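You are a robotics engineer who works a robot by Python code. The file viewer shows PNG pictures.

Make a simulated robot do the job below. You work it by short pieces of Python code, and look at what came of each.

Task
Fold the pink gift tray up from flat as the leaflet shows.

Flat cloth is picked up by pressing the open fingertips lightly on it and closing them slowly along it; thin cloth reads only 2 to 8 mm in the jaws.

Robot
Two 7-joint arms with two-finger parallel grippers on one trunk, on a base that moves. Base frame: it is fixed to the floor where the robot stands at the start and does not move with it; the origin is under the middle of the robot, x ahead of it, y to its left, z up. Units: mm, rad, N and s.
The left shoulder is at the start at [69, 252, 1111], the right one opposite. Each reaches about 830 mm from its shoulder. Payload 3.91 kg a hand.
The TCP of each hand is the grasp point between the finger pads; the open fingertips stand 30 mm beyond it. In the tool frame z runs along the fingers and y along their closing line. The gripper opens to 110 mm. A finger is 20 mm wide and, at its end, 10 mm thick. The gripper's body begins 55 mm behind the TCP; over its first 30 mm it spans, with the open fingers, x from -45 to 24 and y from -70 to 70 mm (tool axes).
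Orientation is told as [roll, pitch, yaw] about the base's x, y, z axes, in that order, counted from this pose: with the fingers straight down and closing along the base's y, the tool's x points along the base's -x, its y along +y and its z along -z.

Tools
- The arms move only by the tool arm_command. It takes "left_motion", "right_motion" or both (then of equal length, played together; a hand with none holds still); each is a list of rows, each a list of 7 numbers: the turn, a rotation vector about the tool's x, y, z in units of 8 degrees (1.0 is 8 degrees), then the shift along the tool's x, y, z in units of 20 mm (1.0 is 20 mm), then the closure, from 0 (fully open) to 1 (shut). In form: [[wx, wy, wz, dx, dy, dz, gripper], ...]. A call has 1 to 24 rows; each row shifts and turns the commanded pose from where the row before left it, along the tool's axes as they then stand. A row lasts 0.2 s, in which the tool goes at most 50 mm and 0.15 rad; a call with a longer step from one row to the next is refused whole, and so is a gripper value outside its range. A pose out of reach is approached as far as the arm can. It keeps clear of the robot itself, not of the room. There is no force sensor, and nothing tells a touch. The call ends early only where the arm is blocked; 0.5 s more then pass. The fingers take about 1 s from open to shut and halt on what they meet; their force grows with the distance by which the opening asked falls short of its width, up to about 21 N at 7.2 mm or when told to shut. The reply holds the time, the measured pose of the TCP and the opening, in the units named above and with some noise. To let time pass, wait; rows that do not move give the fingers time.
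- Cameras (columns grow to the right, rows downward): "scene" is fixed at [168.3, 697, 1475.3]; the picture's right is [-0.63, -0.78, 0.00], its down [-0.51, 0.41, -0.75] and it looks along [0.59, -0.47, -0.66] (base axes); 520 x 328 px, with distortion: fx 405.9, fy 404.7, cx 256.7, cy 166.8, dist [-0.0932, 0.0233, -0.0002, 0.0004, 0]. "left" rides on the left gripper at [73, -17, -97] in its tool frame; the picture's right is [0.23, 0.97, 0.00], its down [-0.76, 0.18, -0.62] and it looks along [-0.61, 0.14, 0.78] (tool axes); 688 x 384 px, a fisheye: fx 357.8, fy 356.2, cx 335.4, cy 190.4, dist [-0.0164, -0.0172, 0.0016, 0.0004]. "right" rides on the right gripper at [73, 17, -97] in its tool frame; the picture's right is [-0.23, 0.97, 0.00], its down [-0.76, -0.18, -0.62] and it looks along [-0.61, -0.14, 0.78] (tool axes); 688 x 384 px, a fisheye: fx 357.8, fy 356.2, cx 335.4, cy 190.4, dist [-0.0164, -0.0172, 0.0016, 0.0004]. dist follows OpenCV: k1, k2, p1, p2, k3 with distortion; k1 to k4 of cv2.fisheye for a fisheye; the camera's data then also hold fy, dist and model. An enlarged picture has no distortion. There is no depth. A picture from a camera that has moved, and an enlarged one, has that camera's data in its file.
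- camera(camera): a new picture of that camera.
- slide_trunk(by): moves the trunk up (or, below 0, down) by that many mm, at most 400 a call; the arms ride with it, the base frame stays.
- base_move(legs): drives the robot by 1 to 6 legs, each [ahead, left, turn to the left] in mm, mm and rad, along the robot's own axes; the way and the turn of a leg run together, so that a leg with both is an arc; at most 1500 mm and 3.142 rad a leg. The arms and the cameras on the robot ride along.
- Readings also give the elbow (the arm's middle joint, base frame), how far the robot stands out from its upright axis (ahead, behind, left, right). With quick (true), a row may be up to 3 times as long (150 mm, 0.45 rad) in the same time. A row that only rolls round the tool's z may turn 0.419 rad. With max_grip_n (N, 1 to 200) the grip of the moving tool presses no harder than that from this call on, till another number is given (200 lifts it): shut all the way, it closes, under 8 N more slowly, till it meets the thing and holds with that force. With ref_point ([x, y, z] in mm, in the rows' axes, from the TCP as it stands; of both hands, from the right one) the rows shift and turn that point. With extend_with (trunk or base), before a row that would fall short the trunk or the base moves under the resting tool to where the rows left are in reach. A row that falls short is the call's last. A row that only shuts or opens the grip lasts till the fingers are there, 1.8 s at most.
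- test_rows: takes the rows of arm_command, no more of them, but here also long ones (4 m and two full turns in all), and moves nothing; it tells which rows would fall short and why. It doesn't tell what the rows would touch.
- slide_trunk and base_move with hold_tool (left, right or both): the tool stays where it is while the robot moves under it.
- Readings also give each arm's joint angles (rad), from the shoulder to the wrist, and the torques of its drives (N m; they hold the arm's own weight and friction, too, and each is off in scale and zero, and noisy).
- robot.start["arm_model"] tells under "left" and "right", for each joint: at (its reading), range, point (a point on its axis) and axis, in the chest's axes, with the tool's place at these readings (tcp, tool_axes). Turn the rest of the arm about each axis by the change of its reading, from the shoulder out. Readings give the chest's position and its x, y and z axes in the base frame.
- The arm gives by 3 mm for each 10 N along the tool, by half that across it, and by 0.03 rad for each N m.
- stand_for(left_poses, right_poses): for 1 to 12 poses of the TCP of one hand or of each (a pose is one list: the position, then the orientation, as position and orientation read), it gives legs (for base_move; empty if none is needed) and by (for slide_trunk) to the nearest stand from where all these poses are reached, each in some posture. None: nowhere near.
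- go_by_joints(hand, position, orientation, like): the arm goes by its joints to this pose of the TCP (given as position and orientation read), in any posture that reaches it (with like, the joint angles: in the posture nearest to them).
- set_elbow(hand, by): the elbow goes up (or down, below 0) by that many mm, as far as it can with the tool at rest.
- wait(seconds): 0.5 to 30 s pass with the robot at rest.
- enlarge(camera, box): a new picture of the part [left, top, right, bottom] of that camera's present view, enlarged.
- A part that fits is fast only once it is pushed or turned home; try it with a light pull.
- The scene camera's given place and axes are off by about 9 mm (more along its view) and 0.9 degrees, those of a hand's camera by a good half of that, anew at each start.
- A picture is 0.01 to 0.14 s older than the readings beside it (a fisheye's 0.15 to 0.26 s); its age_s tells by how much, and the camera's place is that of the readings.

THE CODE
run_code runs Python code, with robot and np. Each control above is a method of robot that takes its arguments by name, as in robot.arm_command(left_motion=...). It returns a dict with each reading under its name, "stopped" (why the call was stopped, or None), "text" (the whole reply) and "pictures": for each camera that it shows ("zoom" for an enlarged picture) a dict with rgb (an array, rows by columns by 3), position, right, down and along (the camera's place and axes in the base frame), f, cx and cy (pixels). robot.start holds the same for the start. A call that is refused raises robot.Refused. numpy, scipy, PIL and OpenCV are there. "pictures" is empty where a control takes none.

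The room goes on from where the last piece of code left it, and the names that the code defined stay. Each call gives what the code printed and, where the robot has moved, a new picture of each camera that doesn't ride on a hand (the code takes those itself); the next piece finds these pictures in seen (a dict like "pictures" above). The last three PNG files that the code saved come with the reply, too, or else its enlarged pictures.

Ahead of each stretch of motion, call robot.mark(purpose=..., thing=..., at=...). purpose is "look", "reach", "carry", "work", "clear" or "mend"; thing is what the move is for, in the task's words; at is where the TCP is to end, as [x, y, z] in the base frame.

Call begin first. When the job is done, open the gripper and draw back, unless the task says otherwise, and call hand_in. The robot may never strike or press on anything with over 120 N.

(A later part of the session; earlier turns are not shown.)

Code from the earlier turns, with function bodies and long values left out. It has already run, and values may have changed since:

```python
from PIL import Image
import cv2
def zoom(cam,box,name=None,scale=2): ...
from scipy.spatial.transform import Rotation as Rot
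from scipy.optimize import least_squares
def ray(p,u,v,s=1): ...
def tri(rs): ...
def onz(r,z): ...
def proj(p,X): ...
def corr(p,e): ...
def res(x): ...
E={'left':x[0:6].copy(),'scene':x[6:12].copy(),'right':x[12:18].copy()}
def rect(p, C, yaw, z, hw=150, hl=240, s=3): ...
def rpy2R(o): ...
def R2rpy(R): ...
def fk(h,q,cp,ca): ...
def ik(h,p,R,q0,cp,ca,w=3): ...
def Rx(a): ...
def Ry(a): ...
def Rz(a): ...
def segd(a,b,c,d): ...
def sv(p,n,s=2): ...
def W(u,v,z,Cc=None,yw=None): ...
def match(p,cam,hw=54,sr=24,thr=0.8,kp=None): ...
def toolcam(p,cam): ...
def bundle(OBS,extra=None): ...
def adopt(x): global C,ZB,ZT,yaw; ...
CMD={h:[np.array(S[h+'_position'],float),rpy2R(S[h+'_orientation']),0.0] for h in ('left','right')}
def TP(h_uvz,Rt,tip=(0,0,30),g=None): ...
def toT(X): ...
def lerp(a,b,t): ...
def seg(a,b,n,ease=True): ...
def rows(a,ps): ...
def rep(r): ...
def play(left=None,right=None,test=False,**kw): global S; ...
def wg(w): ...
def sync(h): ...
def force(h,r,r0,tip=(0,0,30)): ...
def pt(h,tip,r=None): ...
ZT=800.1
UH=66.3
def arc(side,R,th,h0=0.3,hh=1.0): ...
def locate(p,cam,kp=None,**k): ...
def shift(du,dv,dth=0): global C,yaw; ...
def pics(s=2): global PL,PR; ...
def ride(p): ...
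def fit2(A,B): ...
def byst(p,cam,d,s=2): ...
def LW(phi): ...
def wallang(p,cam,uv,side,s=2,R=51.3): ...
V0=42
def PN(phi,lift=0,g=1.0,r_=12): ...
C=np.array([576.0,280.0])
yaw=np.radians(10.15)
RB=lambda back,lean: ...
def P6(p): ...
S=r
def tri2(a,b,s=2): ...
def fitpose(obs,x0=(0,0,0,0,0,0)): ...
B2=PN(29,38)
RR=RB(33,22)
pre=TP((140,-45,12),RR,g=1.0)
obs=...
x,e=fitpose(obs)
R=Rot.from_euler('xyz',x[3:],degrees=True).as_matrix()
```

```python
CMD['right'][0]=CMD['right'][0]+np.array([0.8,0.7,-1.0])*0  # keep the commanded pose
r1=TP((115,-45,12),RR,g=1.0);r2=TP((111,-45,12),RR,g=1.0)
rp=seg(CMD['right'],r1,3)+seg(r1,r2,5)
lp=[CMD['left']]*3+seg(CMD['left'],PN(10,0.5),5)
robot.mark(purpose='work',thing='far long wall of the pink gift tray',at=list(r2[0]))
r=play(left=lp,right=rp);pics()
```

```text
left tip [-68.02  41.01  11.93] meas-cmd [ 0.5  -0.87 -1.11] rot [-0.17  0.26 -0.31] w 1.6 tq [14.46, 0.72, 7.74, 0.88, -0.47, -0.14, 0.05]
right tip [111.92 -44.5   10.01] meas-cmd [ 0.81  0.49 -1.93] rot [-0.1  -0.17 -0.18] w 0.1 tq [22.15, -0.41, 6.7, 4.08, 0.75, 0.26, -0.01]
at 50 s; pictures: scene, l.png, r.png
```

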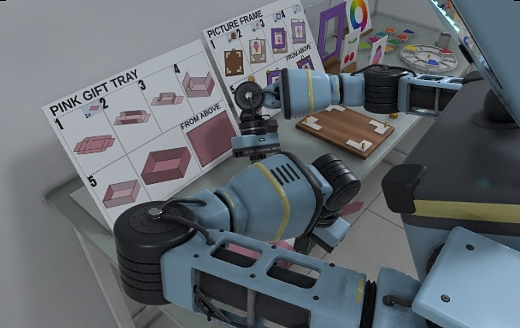

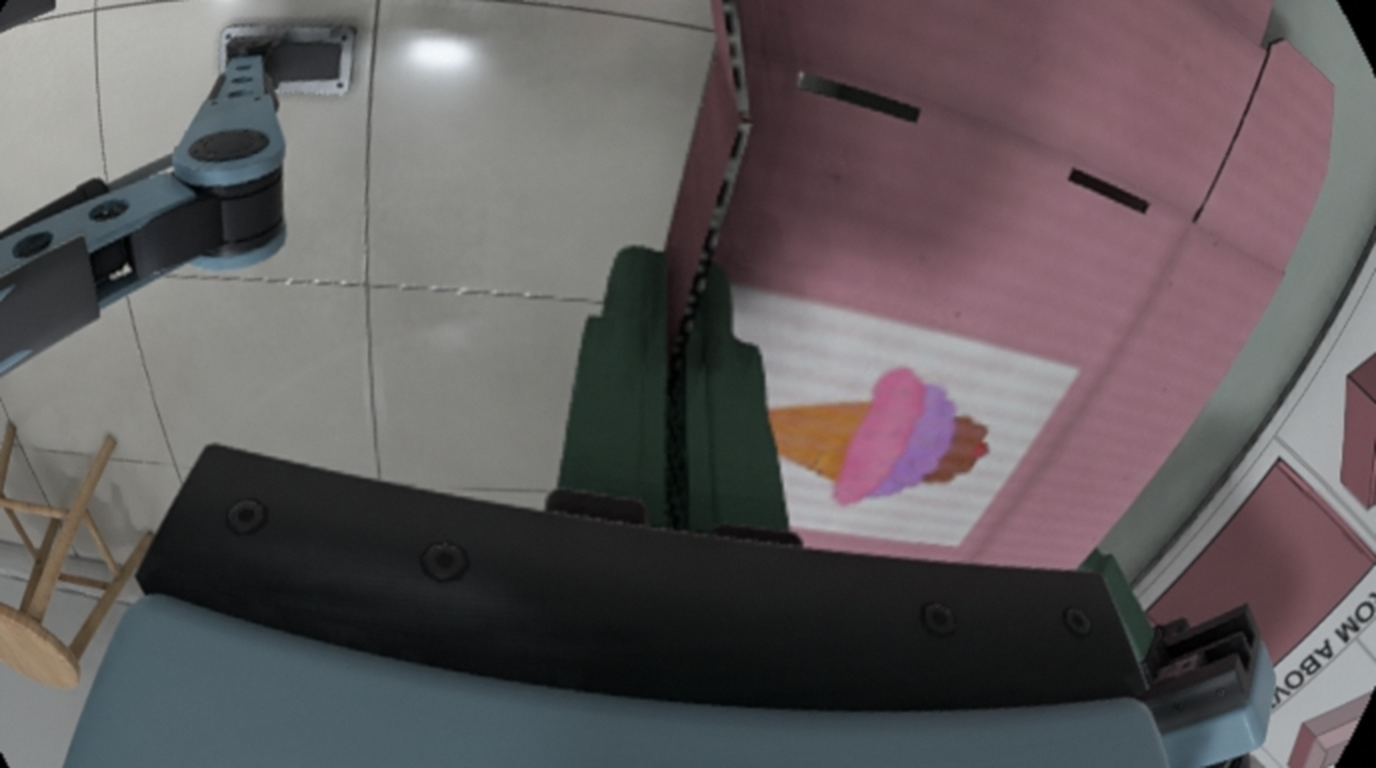

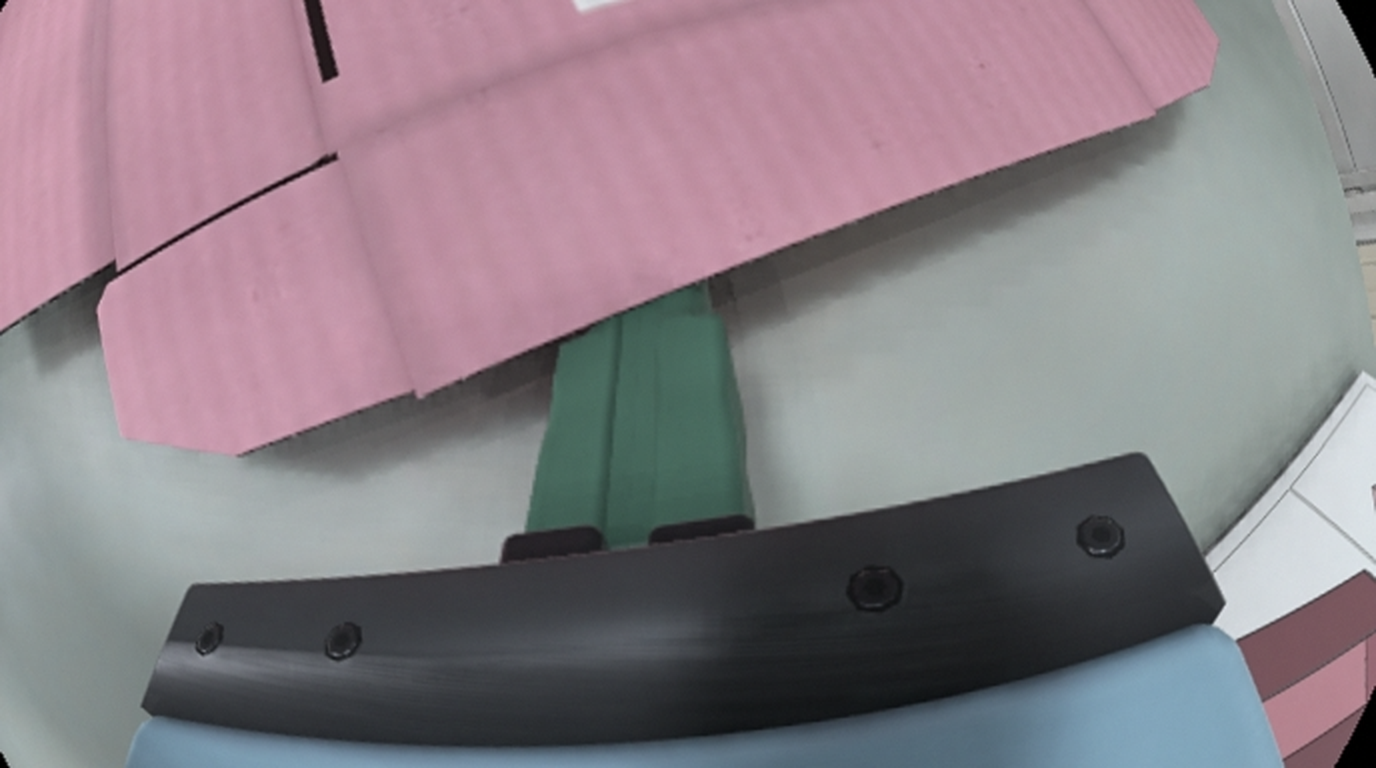

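```python
ws=[12,24,36,48,60,60,60];wl=[1.5,8,20,32,44,55,60]
lp=[]
for k,(w,w2) in enumerate(zip(ws,wl)):
    ph=10*max(0,1-k/4)
    lp.append(TP((-69.5+w2/2,V0,12.5+min(k,4)*1.2),LW(ph),g=wg(w)))
g60=wg(60)
lp+=[TP((-39.5,V0,h),LW(0),g=g60) for h in (12,6,0,-5,-8,-8)]
r3=TP((109,-45,12.5),RR,g=1.0);r4=TP((103,-45,14),RR,g=1.0)
rp=seg(CMD['right'],r3,7)+seg(r3,r4,5)
r=play(left=lp,right=rp);pics()
SfL=S
```

```text
left tip [-39.41  40.19   0.7 ] meas-cmd [-0.33 -1.75  8.7 ] rot [-0.12 -0.8  -0.08] w 62.1 tq [9.36, -0.44, 1.24, -0.3, -0.14, 0.53, -0.04]
right tip [101.7  -43.37  11.78] meas-cmd [-1.45  1.62 -2.13] rot [-0.1  -0.28 -0.18] w 0.1 tq [22.75, -0.92, 7.73, 3.58, 1.1, 0.56, -0.09]
at 53 s; pictures: scene, l.png, r.png
```

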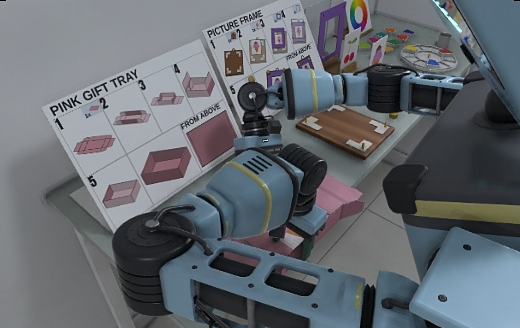

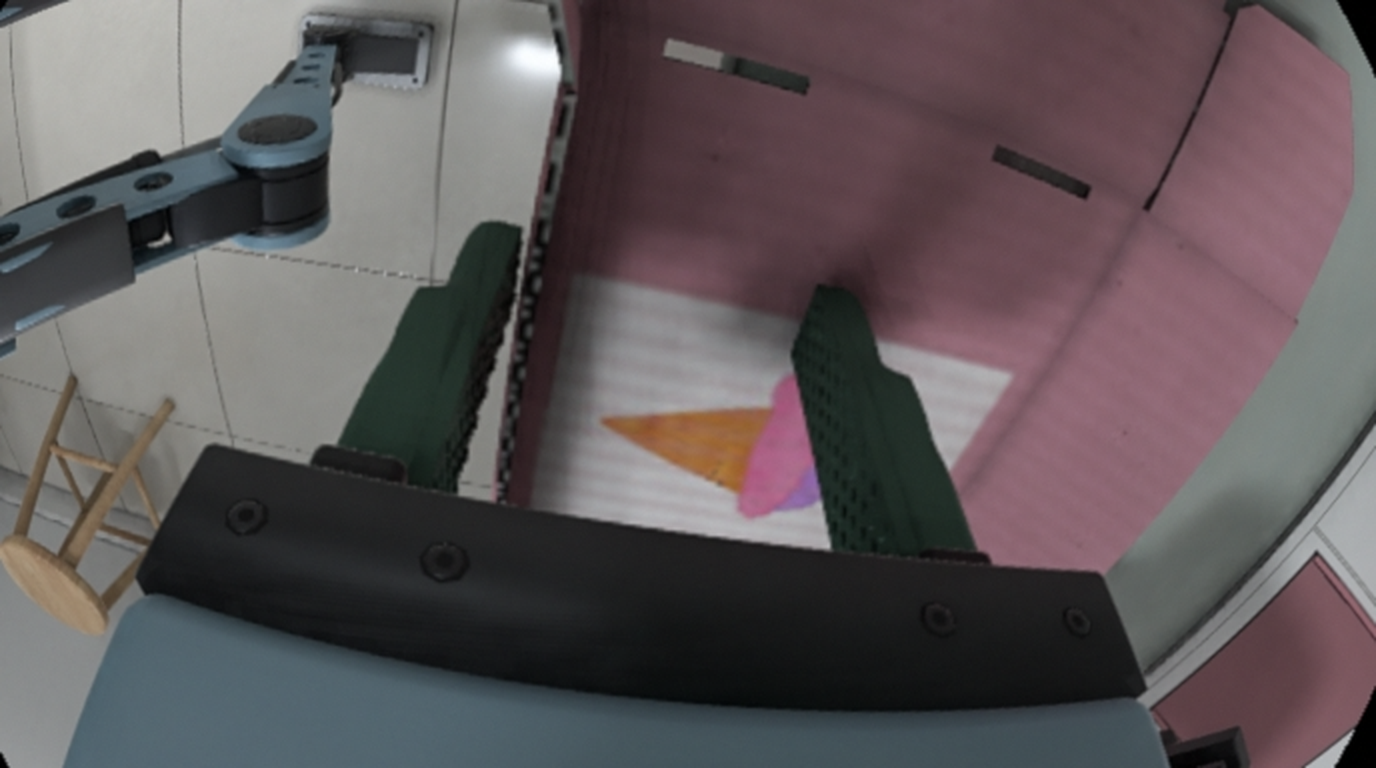

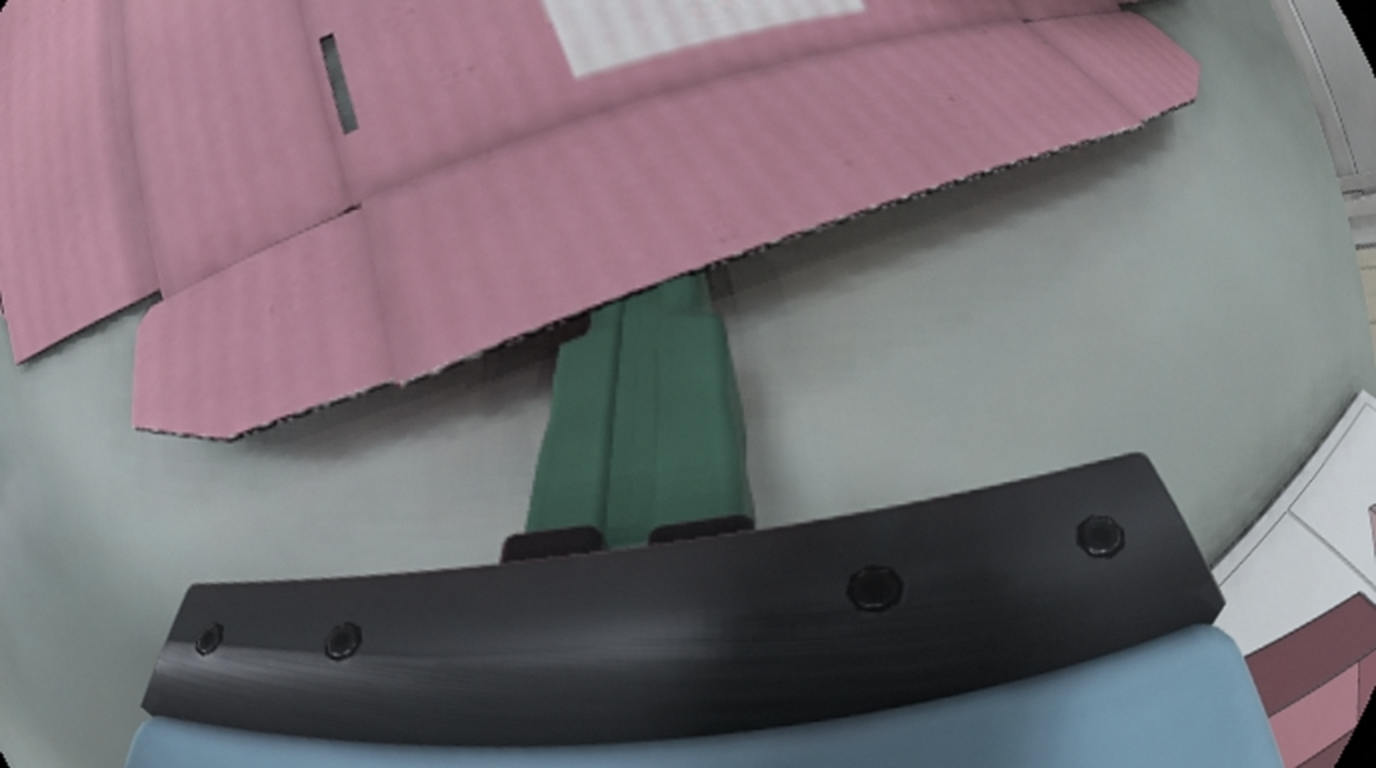

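```python
a=byst(PL,'left',{'fl':(1013,373),'nl':(575,273),(66.8,94):(1146,209),(-49.5,91):(665,47),(49.5,91):(1089,192)})
b=byst(PR,'right',{'fr':(578,78),'fl':(864,9),(66.8,-94):(359,207),(49.5,-91):(350,132),(21.3,-91):(326,36)})
t=(a[0]+b[0])/2;shift(t[0],t[1],(a[1]+b[1])/2)
print(tri2((1297,321),(1141,125)),wallang(PL,'left',(558,150),-1),wallang(PL,'left',(506,450),-1),wallang(PR,'right',(650,288),1))
print(toT(onz(ray(corr(PL,E['left']),724,62,2),ZT)),C,np.degrees(yaw),pt('left',(0,-31,30)),pt('left',(0,31,30)),pt('right',(10,0,30)))
```

```text
left (array([-3.45, -0.4 ]), np.float64(-2.017510938591299), np.float64(0.38876147986079035))
right (array([-5.53,  0.94]), np.float64(-1.7954034109099024), np.float64(0.6901594147332132))
(array([108.15,  93.41,  32.57]), [0.3, 0.3]) (96.4, array([-60.61,  85.31,  51.73])) (96.2, array([-60.76,  33.7 ,  51.75])) (35.0, array([108.33, -45.33,  30.16]))
[-36.9   90.33   0.  ] [571.53 279.47] 8.2435428252494 [-67.21  37.75   0.27] [-5.25 39.73  1.14] [ 99.18 -40.33  17.18]
at 53 s; pictures: none, as the robot has not moved
```

```python
z=zoom('left',[190,20,370,260],'a.png',2)
zs4=zoom('scene',[260,170,380,290],'b.png',2)
```

```text
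at 53 s; pictures: a.png, b.png
```

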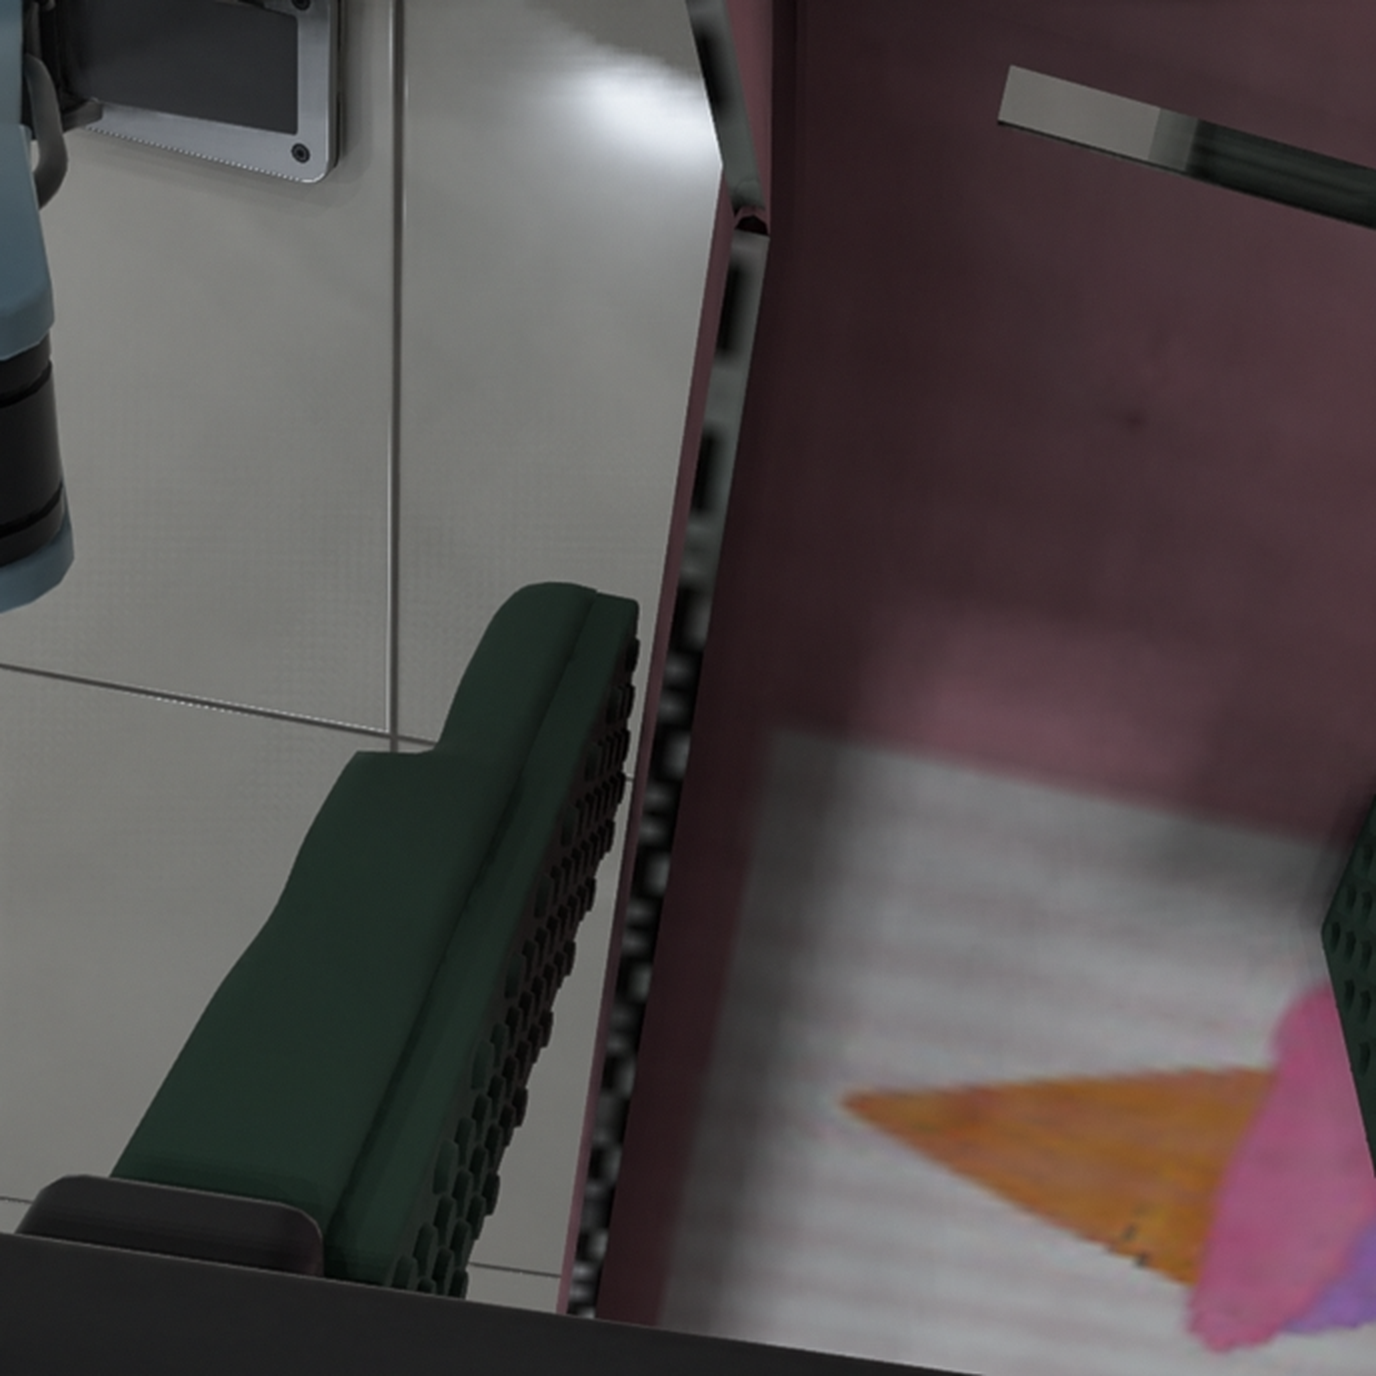

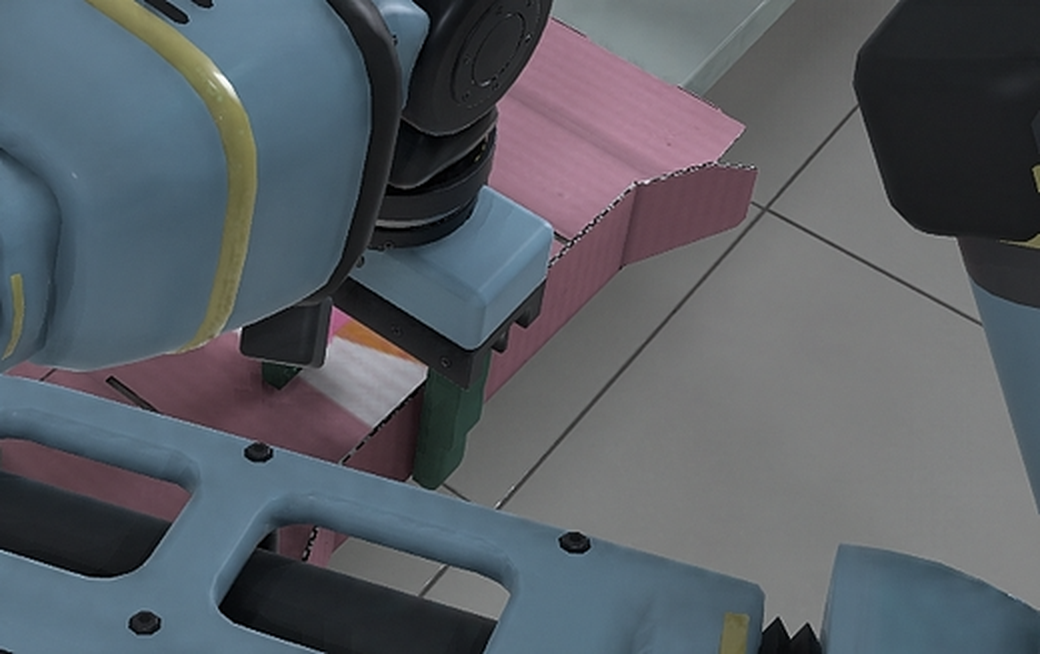

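```python
rp=[]
for th in (44,55,67,79,90):
    u,h=arc(1,51.3,th,0,0.75);rp.append(TP((u,-50,h+1),RB(33*(90-th)/55,22),(10,0,14),1.0))
Tc=(10,-8,30)
for th in (104,120,135,147,153,153):
    u,h=arc(1,36.5,th,0,0.75);rp.append(TP((u,-52,h),RB(0,22),Tc,1.0))
r=play(right=rp);print(pt('right',Tc));pics();sv(PR,'a.png');PRa,PLa=PR,PL
c_=pt('right',Tc);print('angle',180-np.degrees(np.arctan2(c_[2]-1.5,UH-c_[0])))
rp=[]
for th in (138,118,98,78):
    u,h=arc(1,36.5,th,0,0.75);rp.append(TP((u,-52,h),RB(0,22),Tc,1.0))
e0=TP((104,-132,10),RB(0,22),g=1.0)
rp+=[TP((98,-65,28),RB(0,22),g=1.0),TP((104,-100,18),RB(0,22),g=1.0),lerp(TP((104,-100,18),RB(0,22),g=1.0),e0,.8),e0,e0]
robot.mark(purpose='reach',thing='far right ear of the pink gift tray',at=list(e0[0]))
r=play(right=rp);pics()
```

```text
left tip [-36.3   38.56   0.5 ] meas-cmd [-0.4  -1.94  8.5 ] rot [-0.09 -0.92 -0.13] w 61.9 tq [9.51, 0.27, 1.98, -0.91, -0.16, 0.58, -0.02]
right tip [ 45.24 -43.93  24.75] meas-cmd [0.82 0.74 3.8 ] rot [-0.17 -0.52 -0.28] w 0.1 tq [13.08, -1.84, 5.23, 4.83, 1.34, 0.06, -0.09]
[ 35.23 -51.31  21.69]
angle 146.9861829903697
left tip [-36.18  38.53   0.51] meas-cmd [-0.4  -1.94  8.5 ] rot [-0.14 -1.15 -0.19] w 61.9 tq [9.39, 0.19, 1.78, -0.62, -0.17, 0.39, 0.01]
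right tip [ 103.82 -130.93   11.26] meas-cmd [-0.24  1.12  1.28] rot [-0.11 -0.17  0.12] w 0.1 tq [17.54, 1.26, 8.47, 2.71, 0.29, -0.25, -0.11]
at 58 s; pictures: scene, a.png, l.png, r.png
```

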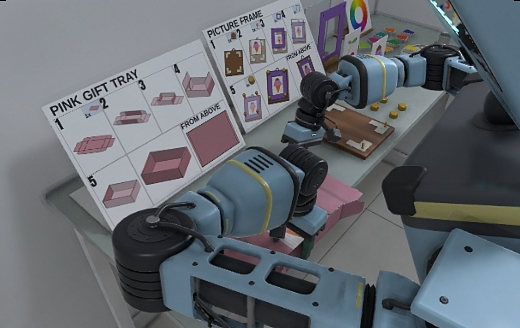

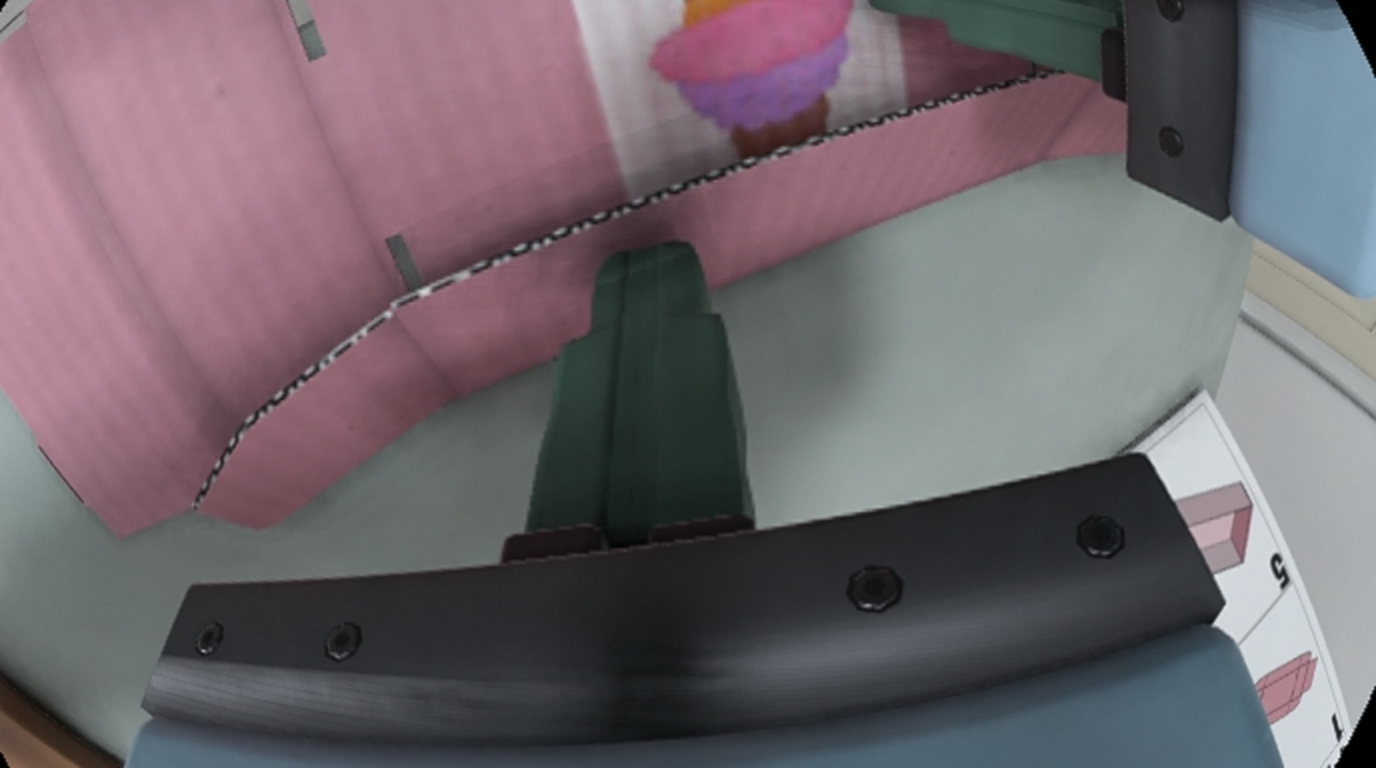

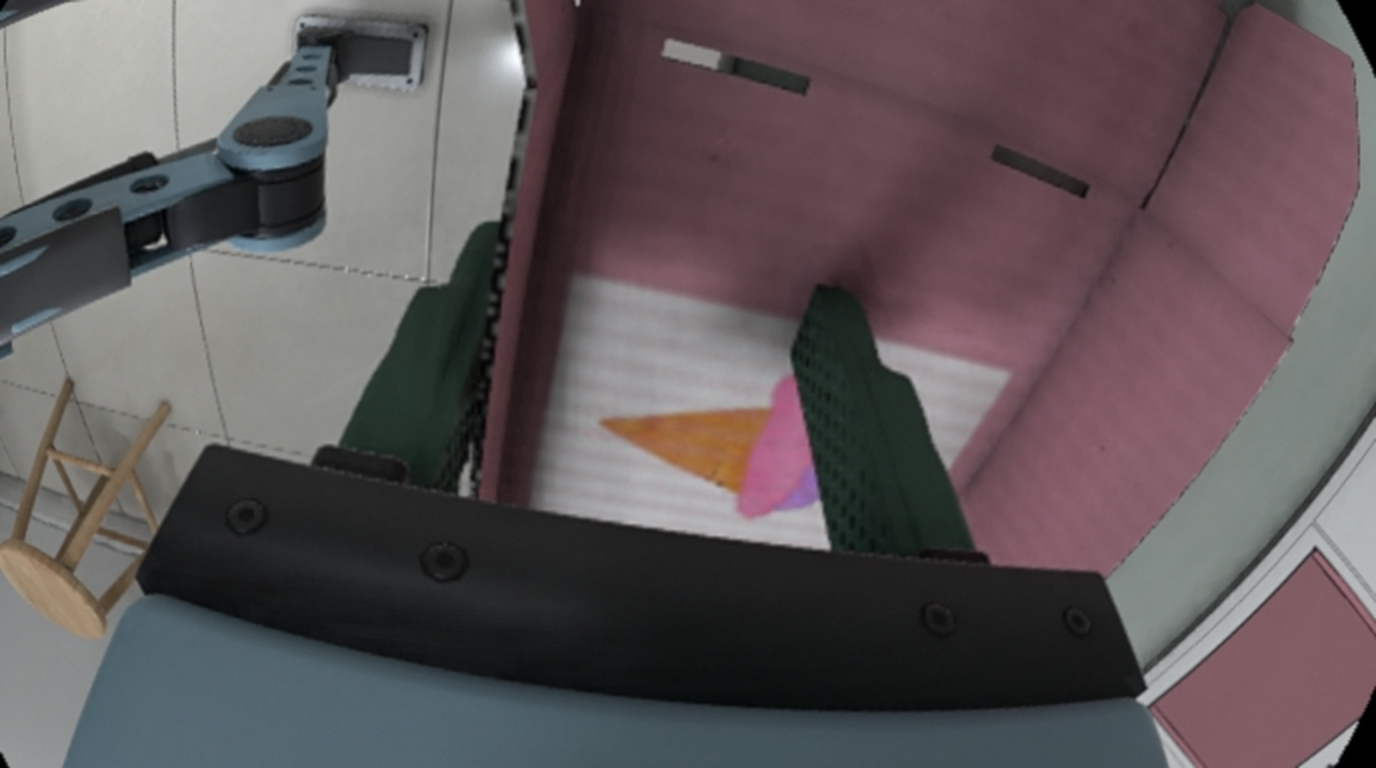

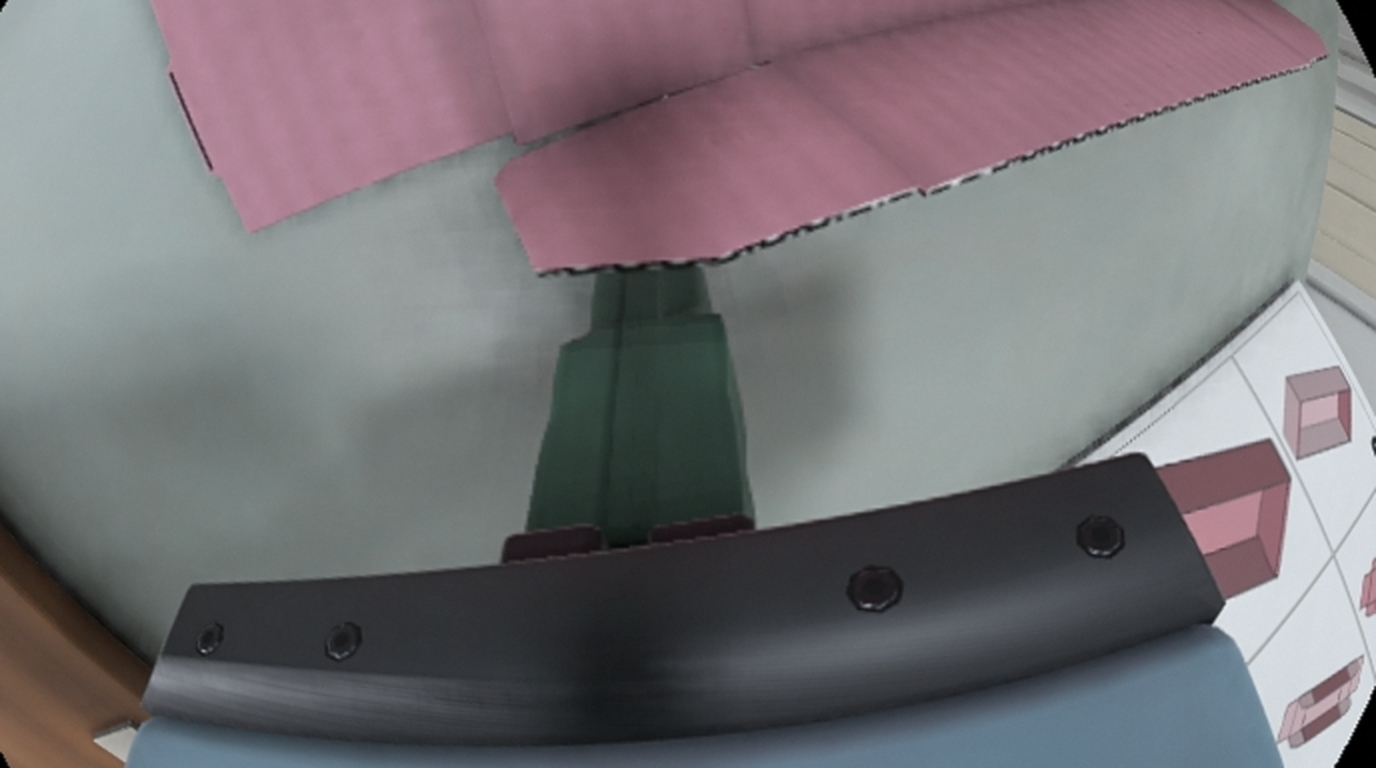

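```python
print('then',tri2((1291,340),(1270,75)),wallang(PR,'right',(1000,167),1),wallang(PL,'left',(1240,435),1),wallang(PL,'left',(515,170),-1))
print('pressed',wallang(PRa,'right',(620,208),1),toT(onz(ray(corr(PRa,E['right']),395,305,2),ZT+28)))
r=robot.wait(seconds=1.0);S=r;rep(r);pics()
```

```text
then (array([93.32, 89.57, 38.24]), [4.2, 4.2]) (71.2, array([ 82.83, -75.29,  49.31])) None (90.5, array([-65.83,  81.97,  52.05]))
pressed (147.9, array([ 22.83, -49.11,  27.98])) [ 23.3  -94.19  28.  ]
left tip [-36.18  38.53   0.51] meas-cmd [-0.4  -1.94  8.5 ] rot [-0.14 -1.15 -0.19] w 61.9 tq [9.09, 0.59, 2.08, -1.09, -0.03, 0.45, -0.04]
right tip [ 103.83 -131.13   11.16] meas-cmd [-0.27  0.92  1.18] rot [-0.11 -0.17 -0.05] w 0.1 tq [18.07, 1.76, 7.92, 3.73, 0.33, -0.2, -0.07]
at 59 s; pictures: scene, l.png, r.png
```

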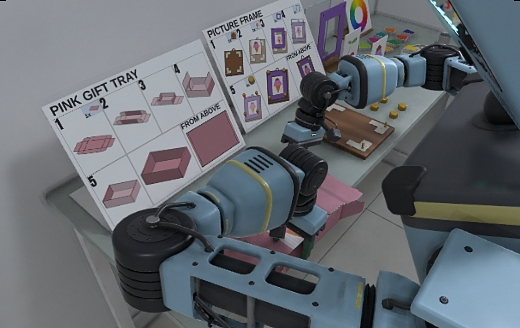

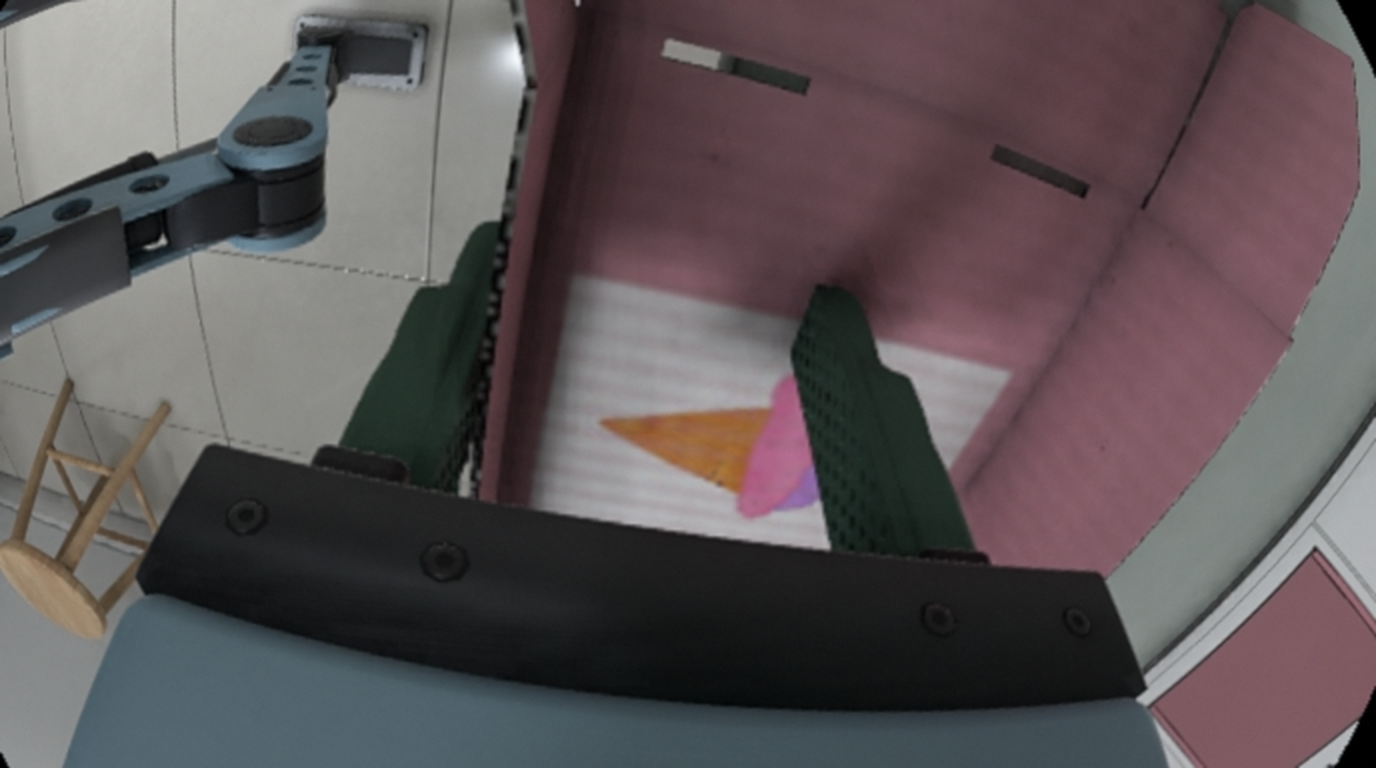

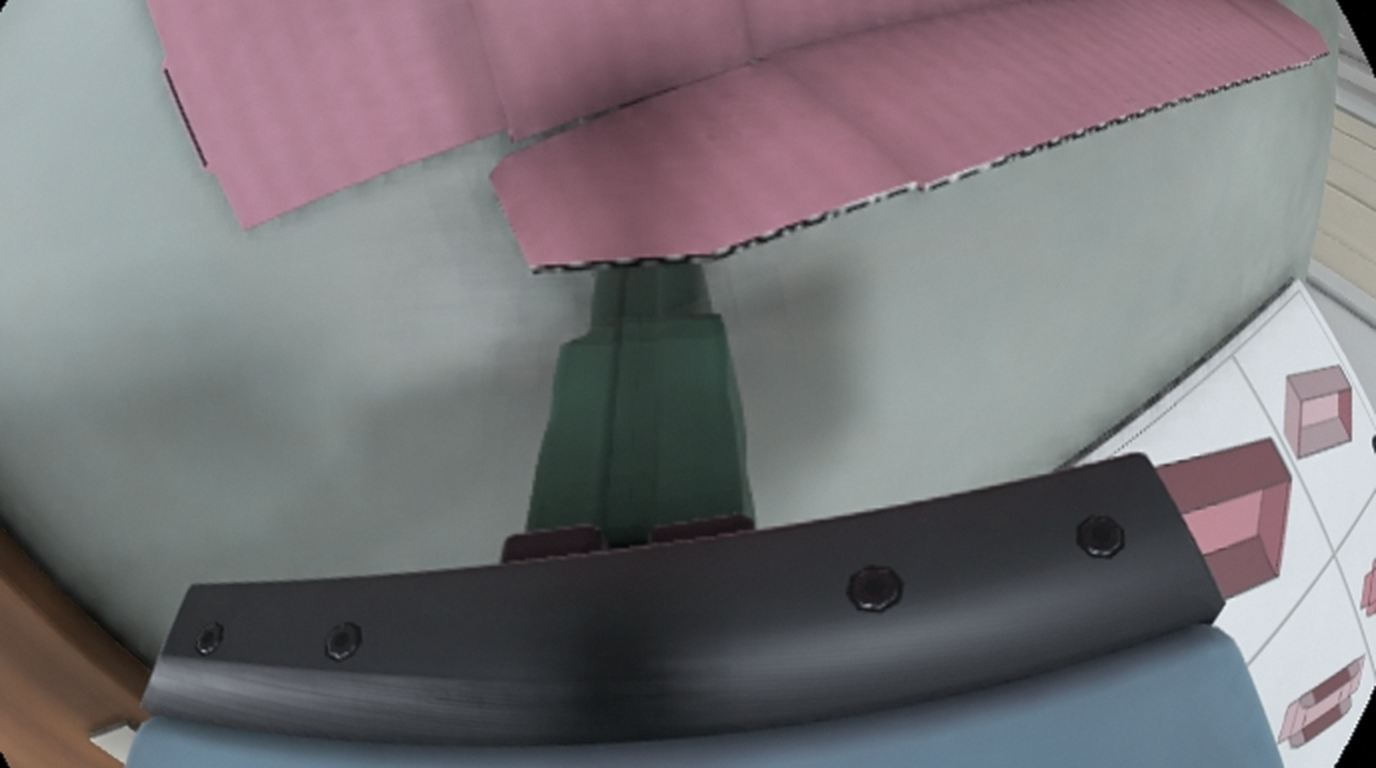

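```python
VE=93.3;VH=94.8;HZ=0.75
def wallpt(su,th,r,v):
    t=np.radians(th);return np.array([su*(UH+r*np.cos(t)),v,HZ+r*np.sin(t)])
def earpt(su,sv_,th,psi,r,l):
    t=np.radians(th);p=np.radians(psi);n=np.array([-su*np.sin(t),0,np.cos(t)])
    return wallpt(su,th,r,sv_*VE)+l*(np.cos(p)*np.array([0,sv_,0])+np.sin(p)*n)
def endpt(sv_,a,b1,b2,s,u):
    "s: distance along the end panel from the floor crease"
    L=[53.0,4.8,99];ang=np.radians([a,a+b1,a+b1+b2]);v=VH;h=HZ
    for l,t in zip(L,ang):
        d=min(s,l);v+=d*np.cos(t);h+=d*np.sin(t);s-=d
    return np.array([u,sv_*v,h])
ST=dict(n=90,f=71,nl=-28,nr=-28,fl=0,fr=0,la=0,lb=0,ra=0,rb=0)
def model(st):
    L=[]
    L.append([np.array([a,b,1.5]) for a,b in ((-UH,-VH),(-UH,VH),(UH,VH),(UH,-VH),(-UH,-VH))])
    L.append([np.array([a,b,1.5]) for a,b in ((-55.9,-39.7),(-55.9,39.7),(55.9,39.7),(55.9,-39.7),(-55.9,-39.7))])
    for su,k in ((-1,'n'),(1,'f')):
        L.append([wallpt(su,st[k],r,v) for r,v in ((0,-VE),(51.3,-VE),(51.3,VE),(0,VE))])
        for s2,k2 in ((1,'l'),(-1,'r')):
            L.append([earpt(su,s2,st[k],st[k+k2],r,l) for r,l in ((50,0),(48,37),(34,62),(6,62),(1.5,58),(1.5,0))])
            L.append([np.array([su*a,s2*b,1.5]) for a,b in ((21.3,89),(49.5,89),(49.5,93),(21.3,93),(21.3,89))])
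    for s2,k in ((1,'l'),(-1,'r')):
        e=lambda s,u:endpt(s2,st[k+'a'],st[k+'b']/2,st[k+'b']/2,s,u)
        L.append([e(0,-66),e(53,-66),e(53,66),e(0,66)]);L.append([e(53,-64),e(57.8,-64),e(108.5,-60.8),e(108.5,60.8),e(57.8,64),e(53,64)]);L.append([e(57.8,-64),e(57.8,64)])
    return L
def overlay(p,cam,st,name,s=2):
    im=cv2.resize(p['rgb'],None,fx=s,fy=s,interpolation=cv2.INTER_CUBIC);pc=corr(p,E[cam])
    for pl_ in model(st):
        for a,b in zip(pl_[:-1],pl_[1:]):
            X=np.array([W(q[0],q[1],ZT+q[2]) for q in (a+(b-a)*t for t in np.linspace(0,1,12))])
            ok=(X-pc['position'])@pc['along']>5
            if ok.sum()>1: cv2.polylines(im,[np.round(((proj(pc,X[ok])+.5)*s-.5)*8).astype(np.int32)],False,(255,255,0),1,cv2.LINE_AA,3)
    Image.fromarray(im).save(name)
def fitst(obs,free,st,pose=True):
    def f(x):
        s_=dict(st);s_.update(zip(free,x[3:]));r=[]
        for p,cam,fn,uv in obs:
            Y=fn(s_) if callable(fn) else np.array([fn[0],fn[1],1.5]);Y=Rz(x[2])@Y+np.array([x[0],x[1],0])
            r+=list(proj(corr(p,E[cam]),W(Y[0],Y[1],ZT+Y[2]))[0]-((np.array(uv)+.5)/2-.5))
        return r+list(x[:3]*(0.01 if pose else 100))
    s=least_squares(f,np.r_[0,0,0,[st[k] for k in free]]);o=dict(st);o.update(zip(free,np.round(s.x[3:],1).tolist()))
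    print('pose',s.x[:3],{k:o[k] for k in free},'rms px',round(np.sqrt(2*s.cost/len(s.fun)),2));return s.x[:3],o
wp=lambda su,k,r,v:(lambda s:wallpt(su,s[k],r,v))
ep=lambda k,r,l:(lambda s:earpt(-1 if k[0]=='n' else 1,1 if k[1]=='l' else -1,s[k[0]],s[k],r,l))
obs=[(PL,'left',(55.9,39.7),(1011,373)),(PL,'left',(-55.9,39.7),(573,273)),(PL,'left',(-49.5,91),(663,47)),(PL,'left',(49.5,91),(1087,191)),
(PL,'left',wp(1,'f',51.3,VE),(1292,341)),(PL,'left',ep('fl',34,62),(1352,60)),(PL,'left',wp(-1,'n',51.3,VE),(529,90)),
(PR,'right',wp(1,'f',51.3,-VE),(920,187)),(PR,'right',ep('fr',34,62),(532,270)),(PR,'right',ep('fr',48,37),(720,254)),(PR,'right',(60.8,-203.3),(247,228)),(PR,'right',(66,-147.8),(514,141))]
x,ST=fitst(obs,['n','f','fl','fr'],ST)
overlay(PL,'left',ST,'l.png');overlay(PR,'right',ST,'r.png')
```

```text
pose [ 0.37 -0.74 -0.06] {'n': 90.0, 'f': 73.6, 'fl': -3.9, 'fr': -2.6} rms px 1.12
at 59 s; pictures: l.png, r.png
```

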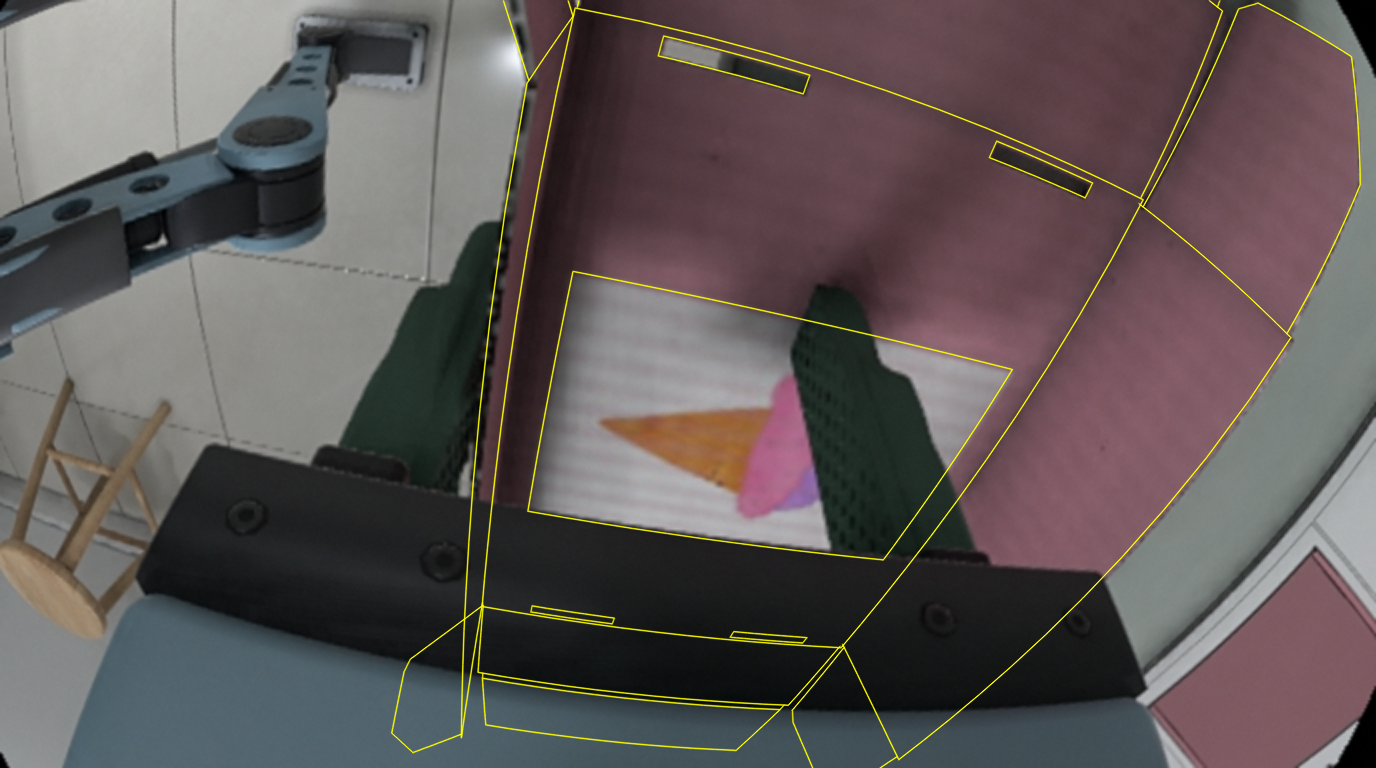

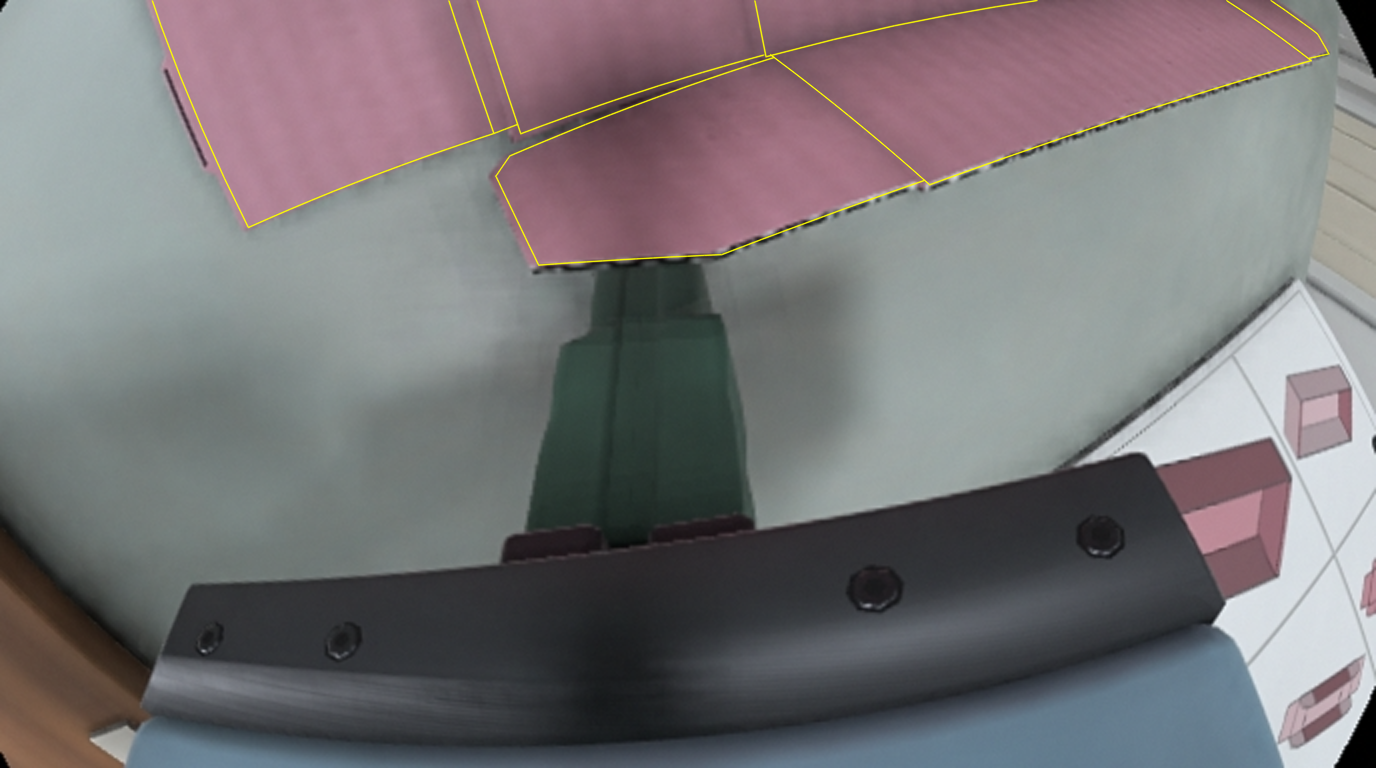

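```python
shift(0.3,-0.5,0)
def rod(su,sv_,psi,uh=68.0,r_=40,h=8,extra=0):
    p=np.radians(psi);d=np.array([-su*np.sin(p),sv_*np.cos(p)]);n=np.array([su*np.cos(p),sv_*np.sin(p)])
    c=np.array([su*uh,sv_*VE])+r_*d+n*(10*abs(np.cos(p))+9*abs(np.sin(p))+0.75+extra)
    return (c[0],c[1],h)
RE=RB(0,22)
rp=[TP((93,-133,9),RE,g=1.0)]+[TP(rod(1,-1,p,uh=u_),RE,g=1.0) for p,u_ in ((0,72),(22,68),(45,68),(68,68),(90,68),(112,68),(134,68),(154,68),(168,68),(173,68),(173,68))]
robot.mark(purpose='work',thing='far right ear of the pink gift tray',at=list(rp[-1][0]))
r=play(right=rp);pics();sv(PR,'a.png');PRa=PR
rp=[TP(rod(1,-1,p),RE,g=1.0) for p in (160,138,114,90,70)]
rp+=[TP((10,-138,28),RE,g=1.0),TP((-25,-140,54),RE,g=1.0),TP((-62,-135,65),RE,g=1.0),TP((-95,-125,63),RE,g=1.0),TP((-112,-118,42),RE,g=1.0),TP((-112,-116,18),RE,g=1.0),TP((-111,-116,9),RE,g=1.0),TP((-111,-116,9),RE,g=1.0)]
play(right=rp,test=True)
```

```text
left tip [-36.38  39.01   0.41] meas-cmd [-0.3  -1.96  8.4 ] rot [-0.14 -1.15 -0.19] w 61.9 tq [9.16, 0.65, 2.0, -0.85, -0.01, 0.44, -0.06]
right tip [ 50.93 -54.3    6.86] meas-cmd [-0.61  0.79 -1.12] rot [-0.11 -0.17 -0.05] w 0.1 tq [16.99, 1.39, 8.33, 3.21, 0.02, -0.36, -0.17]
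right hand would fall short: row 9, 10 (row 9: joint 4 at its end (1 is at the shoulder); short by 7.0 mm and 0.0 rad; the last pose is in reach with the trunk moved by 50.0 mm; with extend_with the robot looks for a place from which the rows are in reach)
at 62 s; pictures: scene, l.png, r.png, a.png
```

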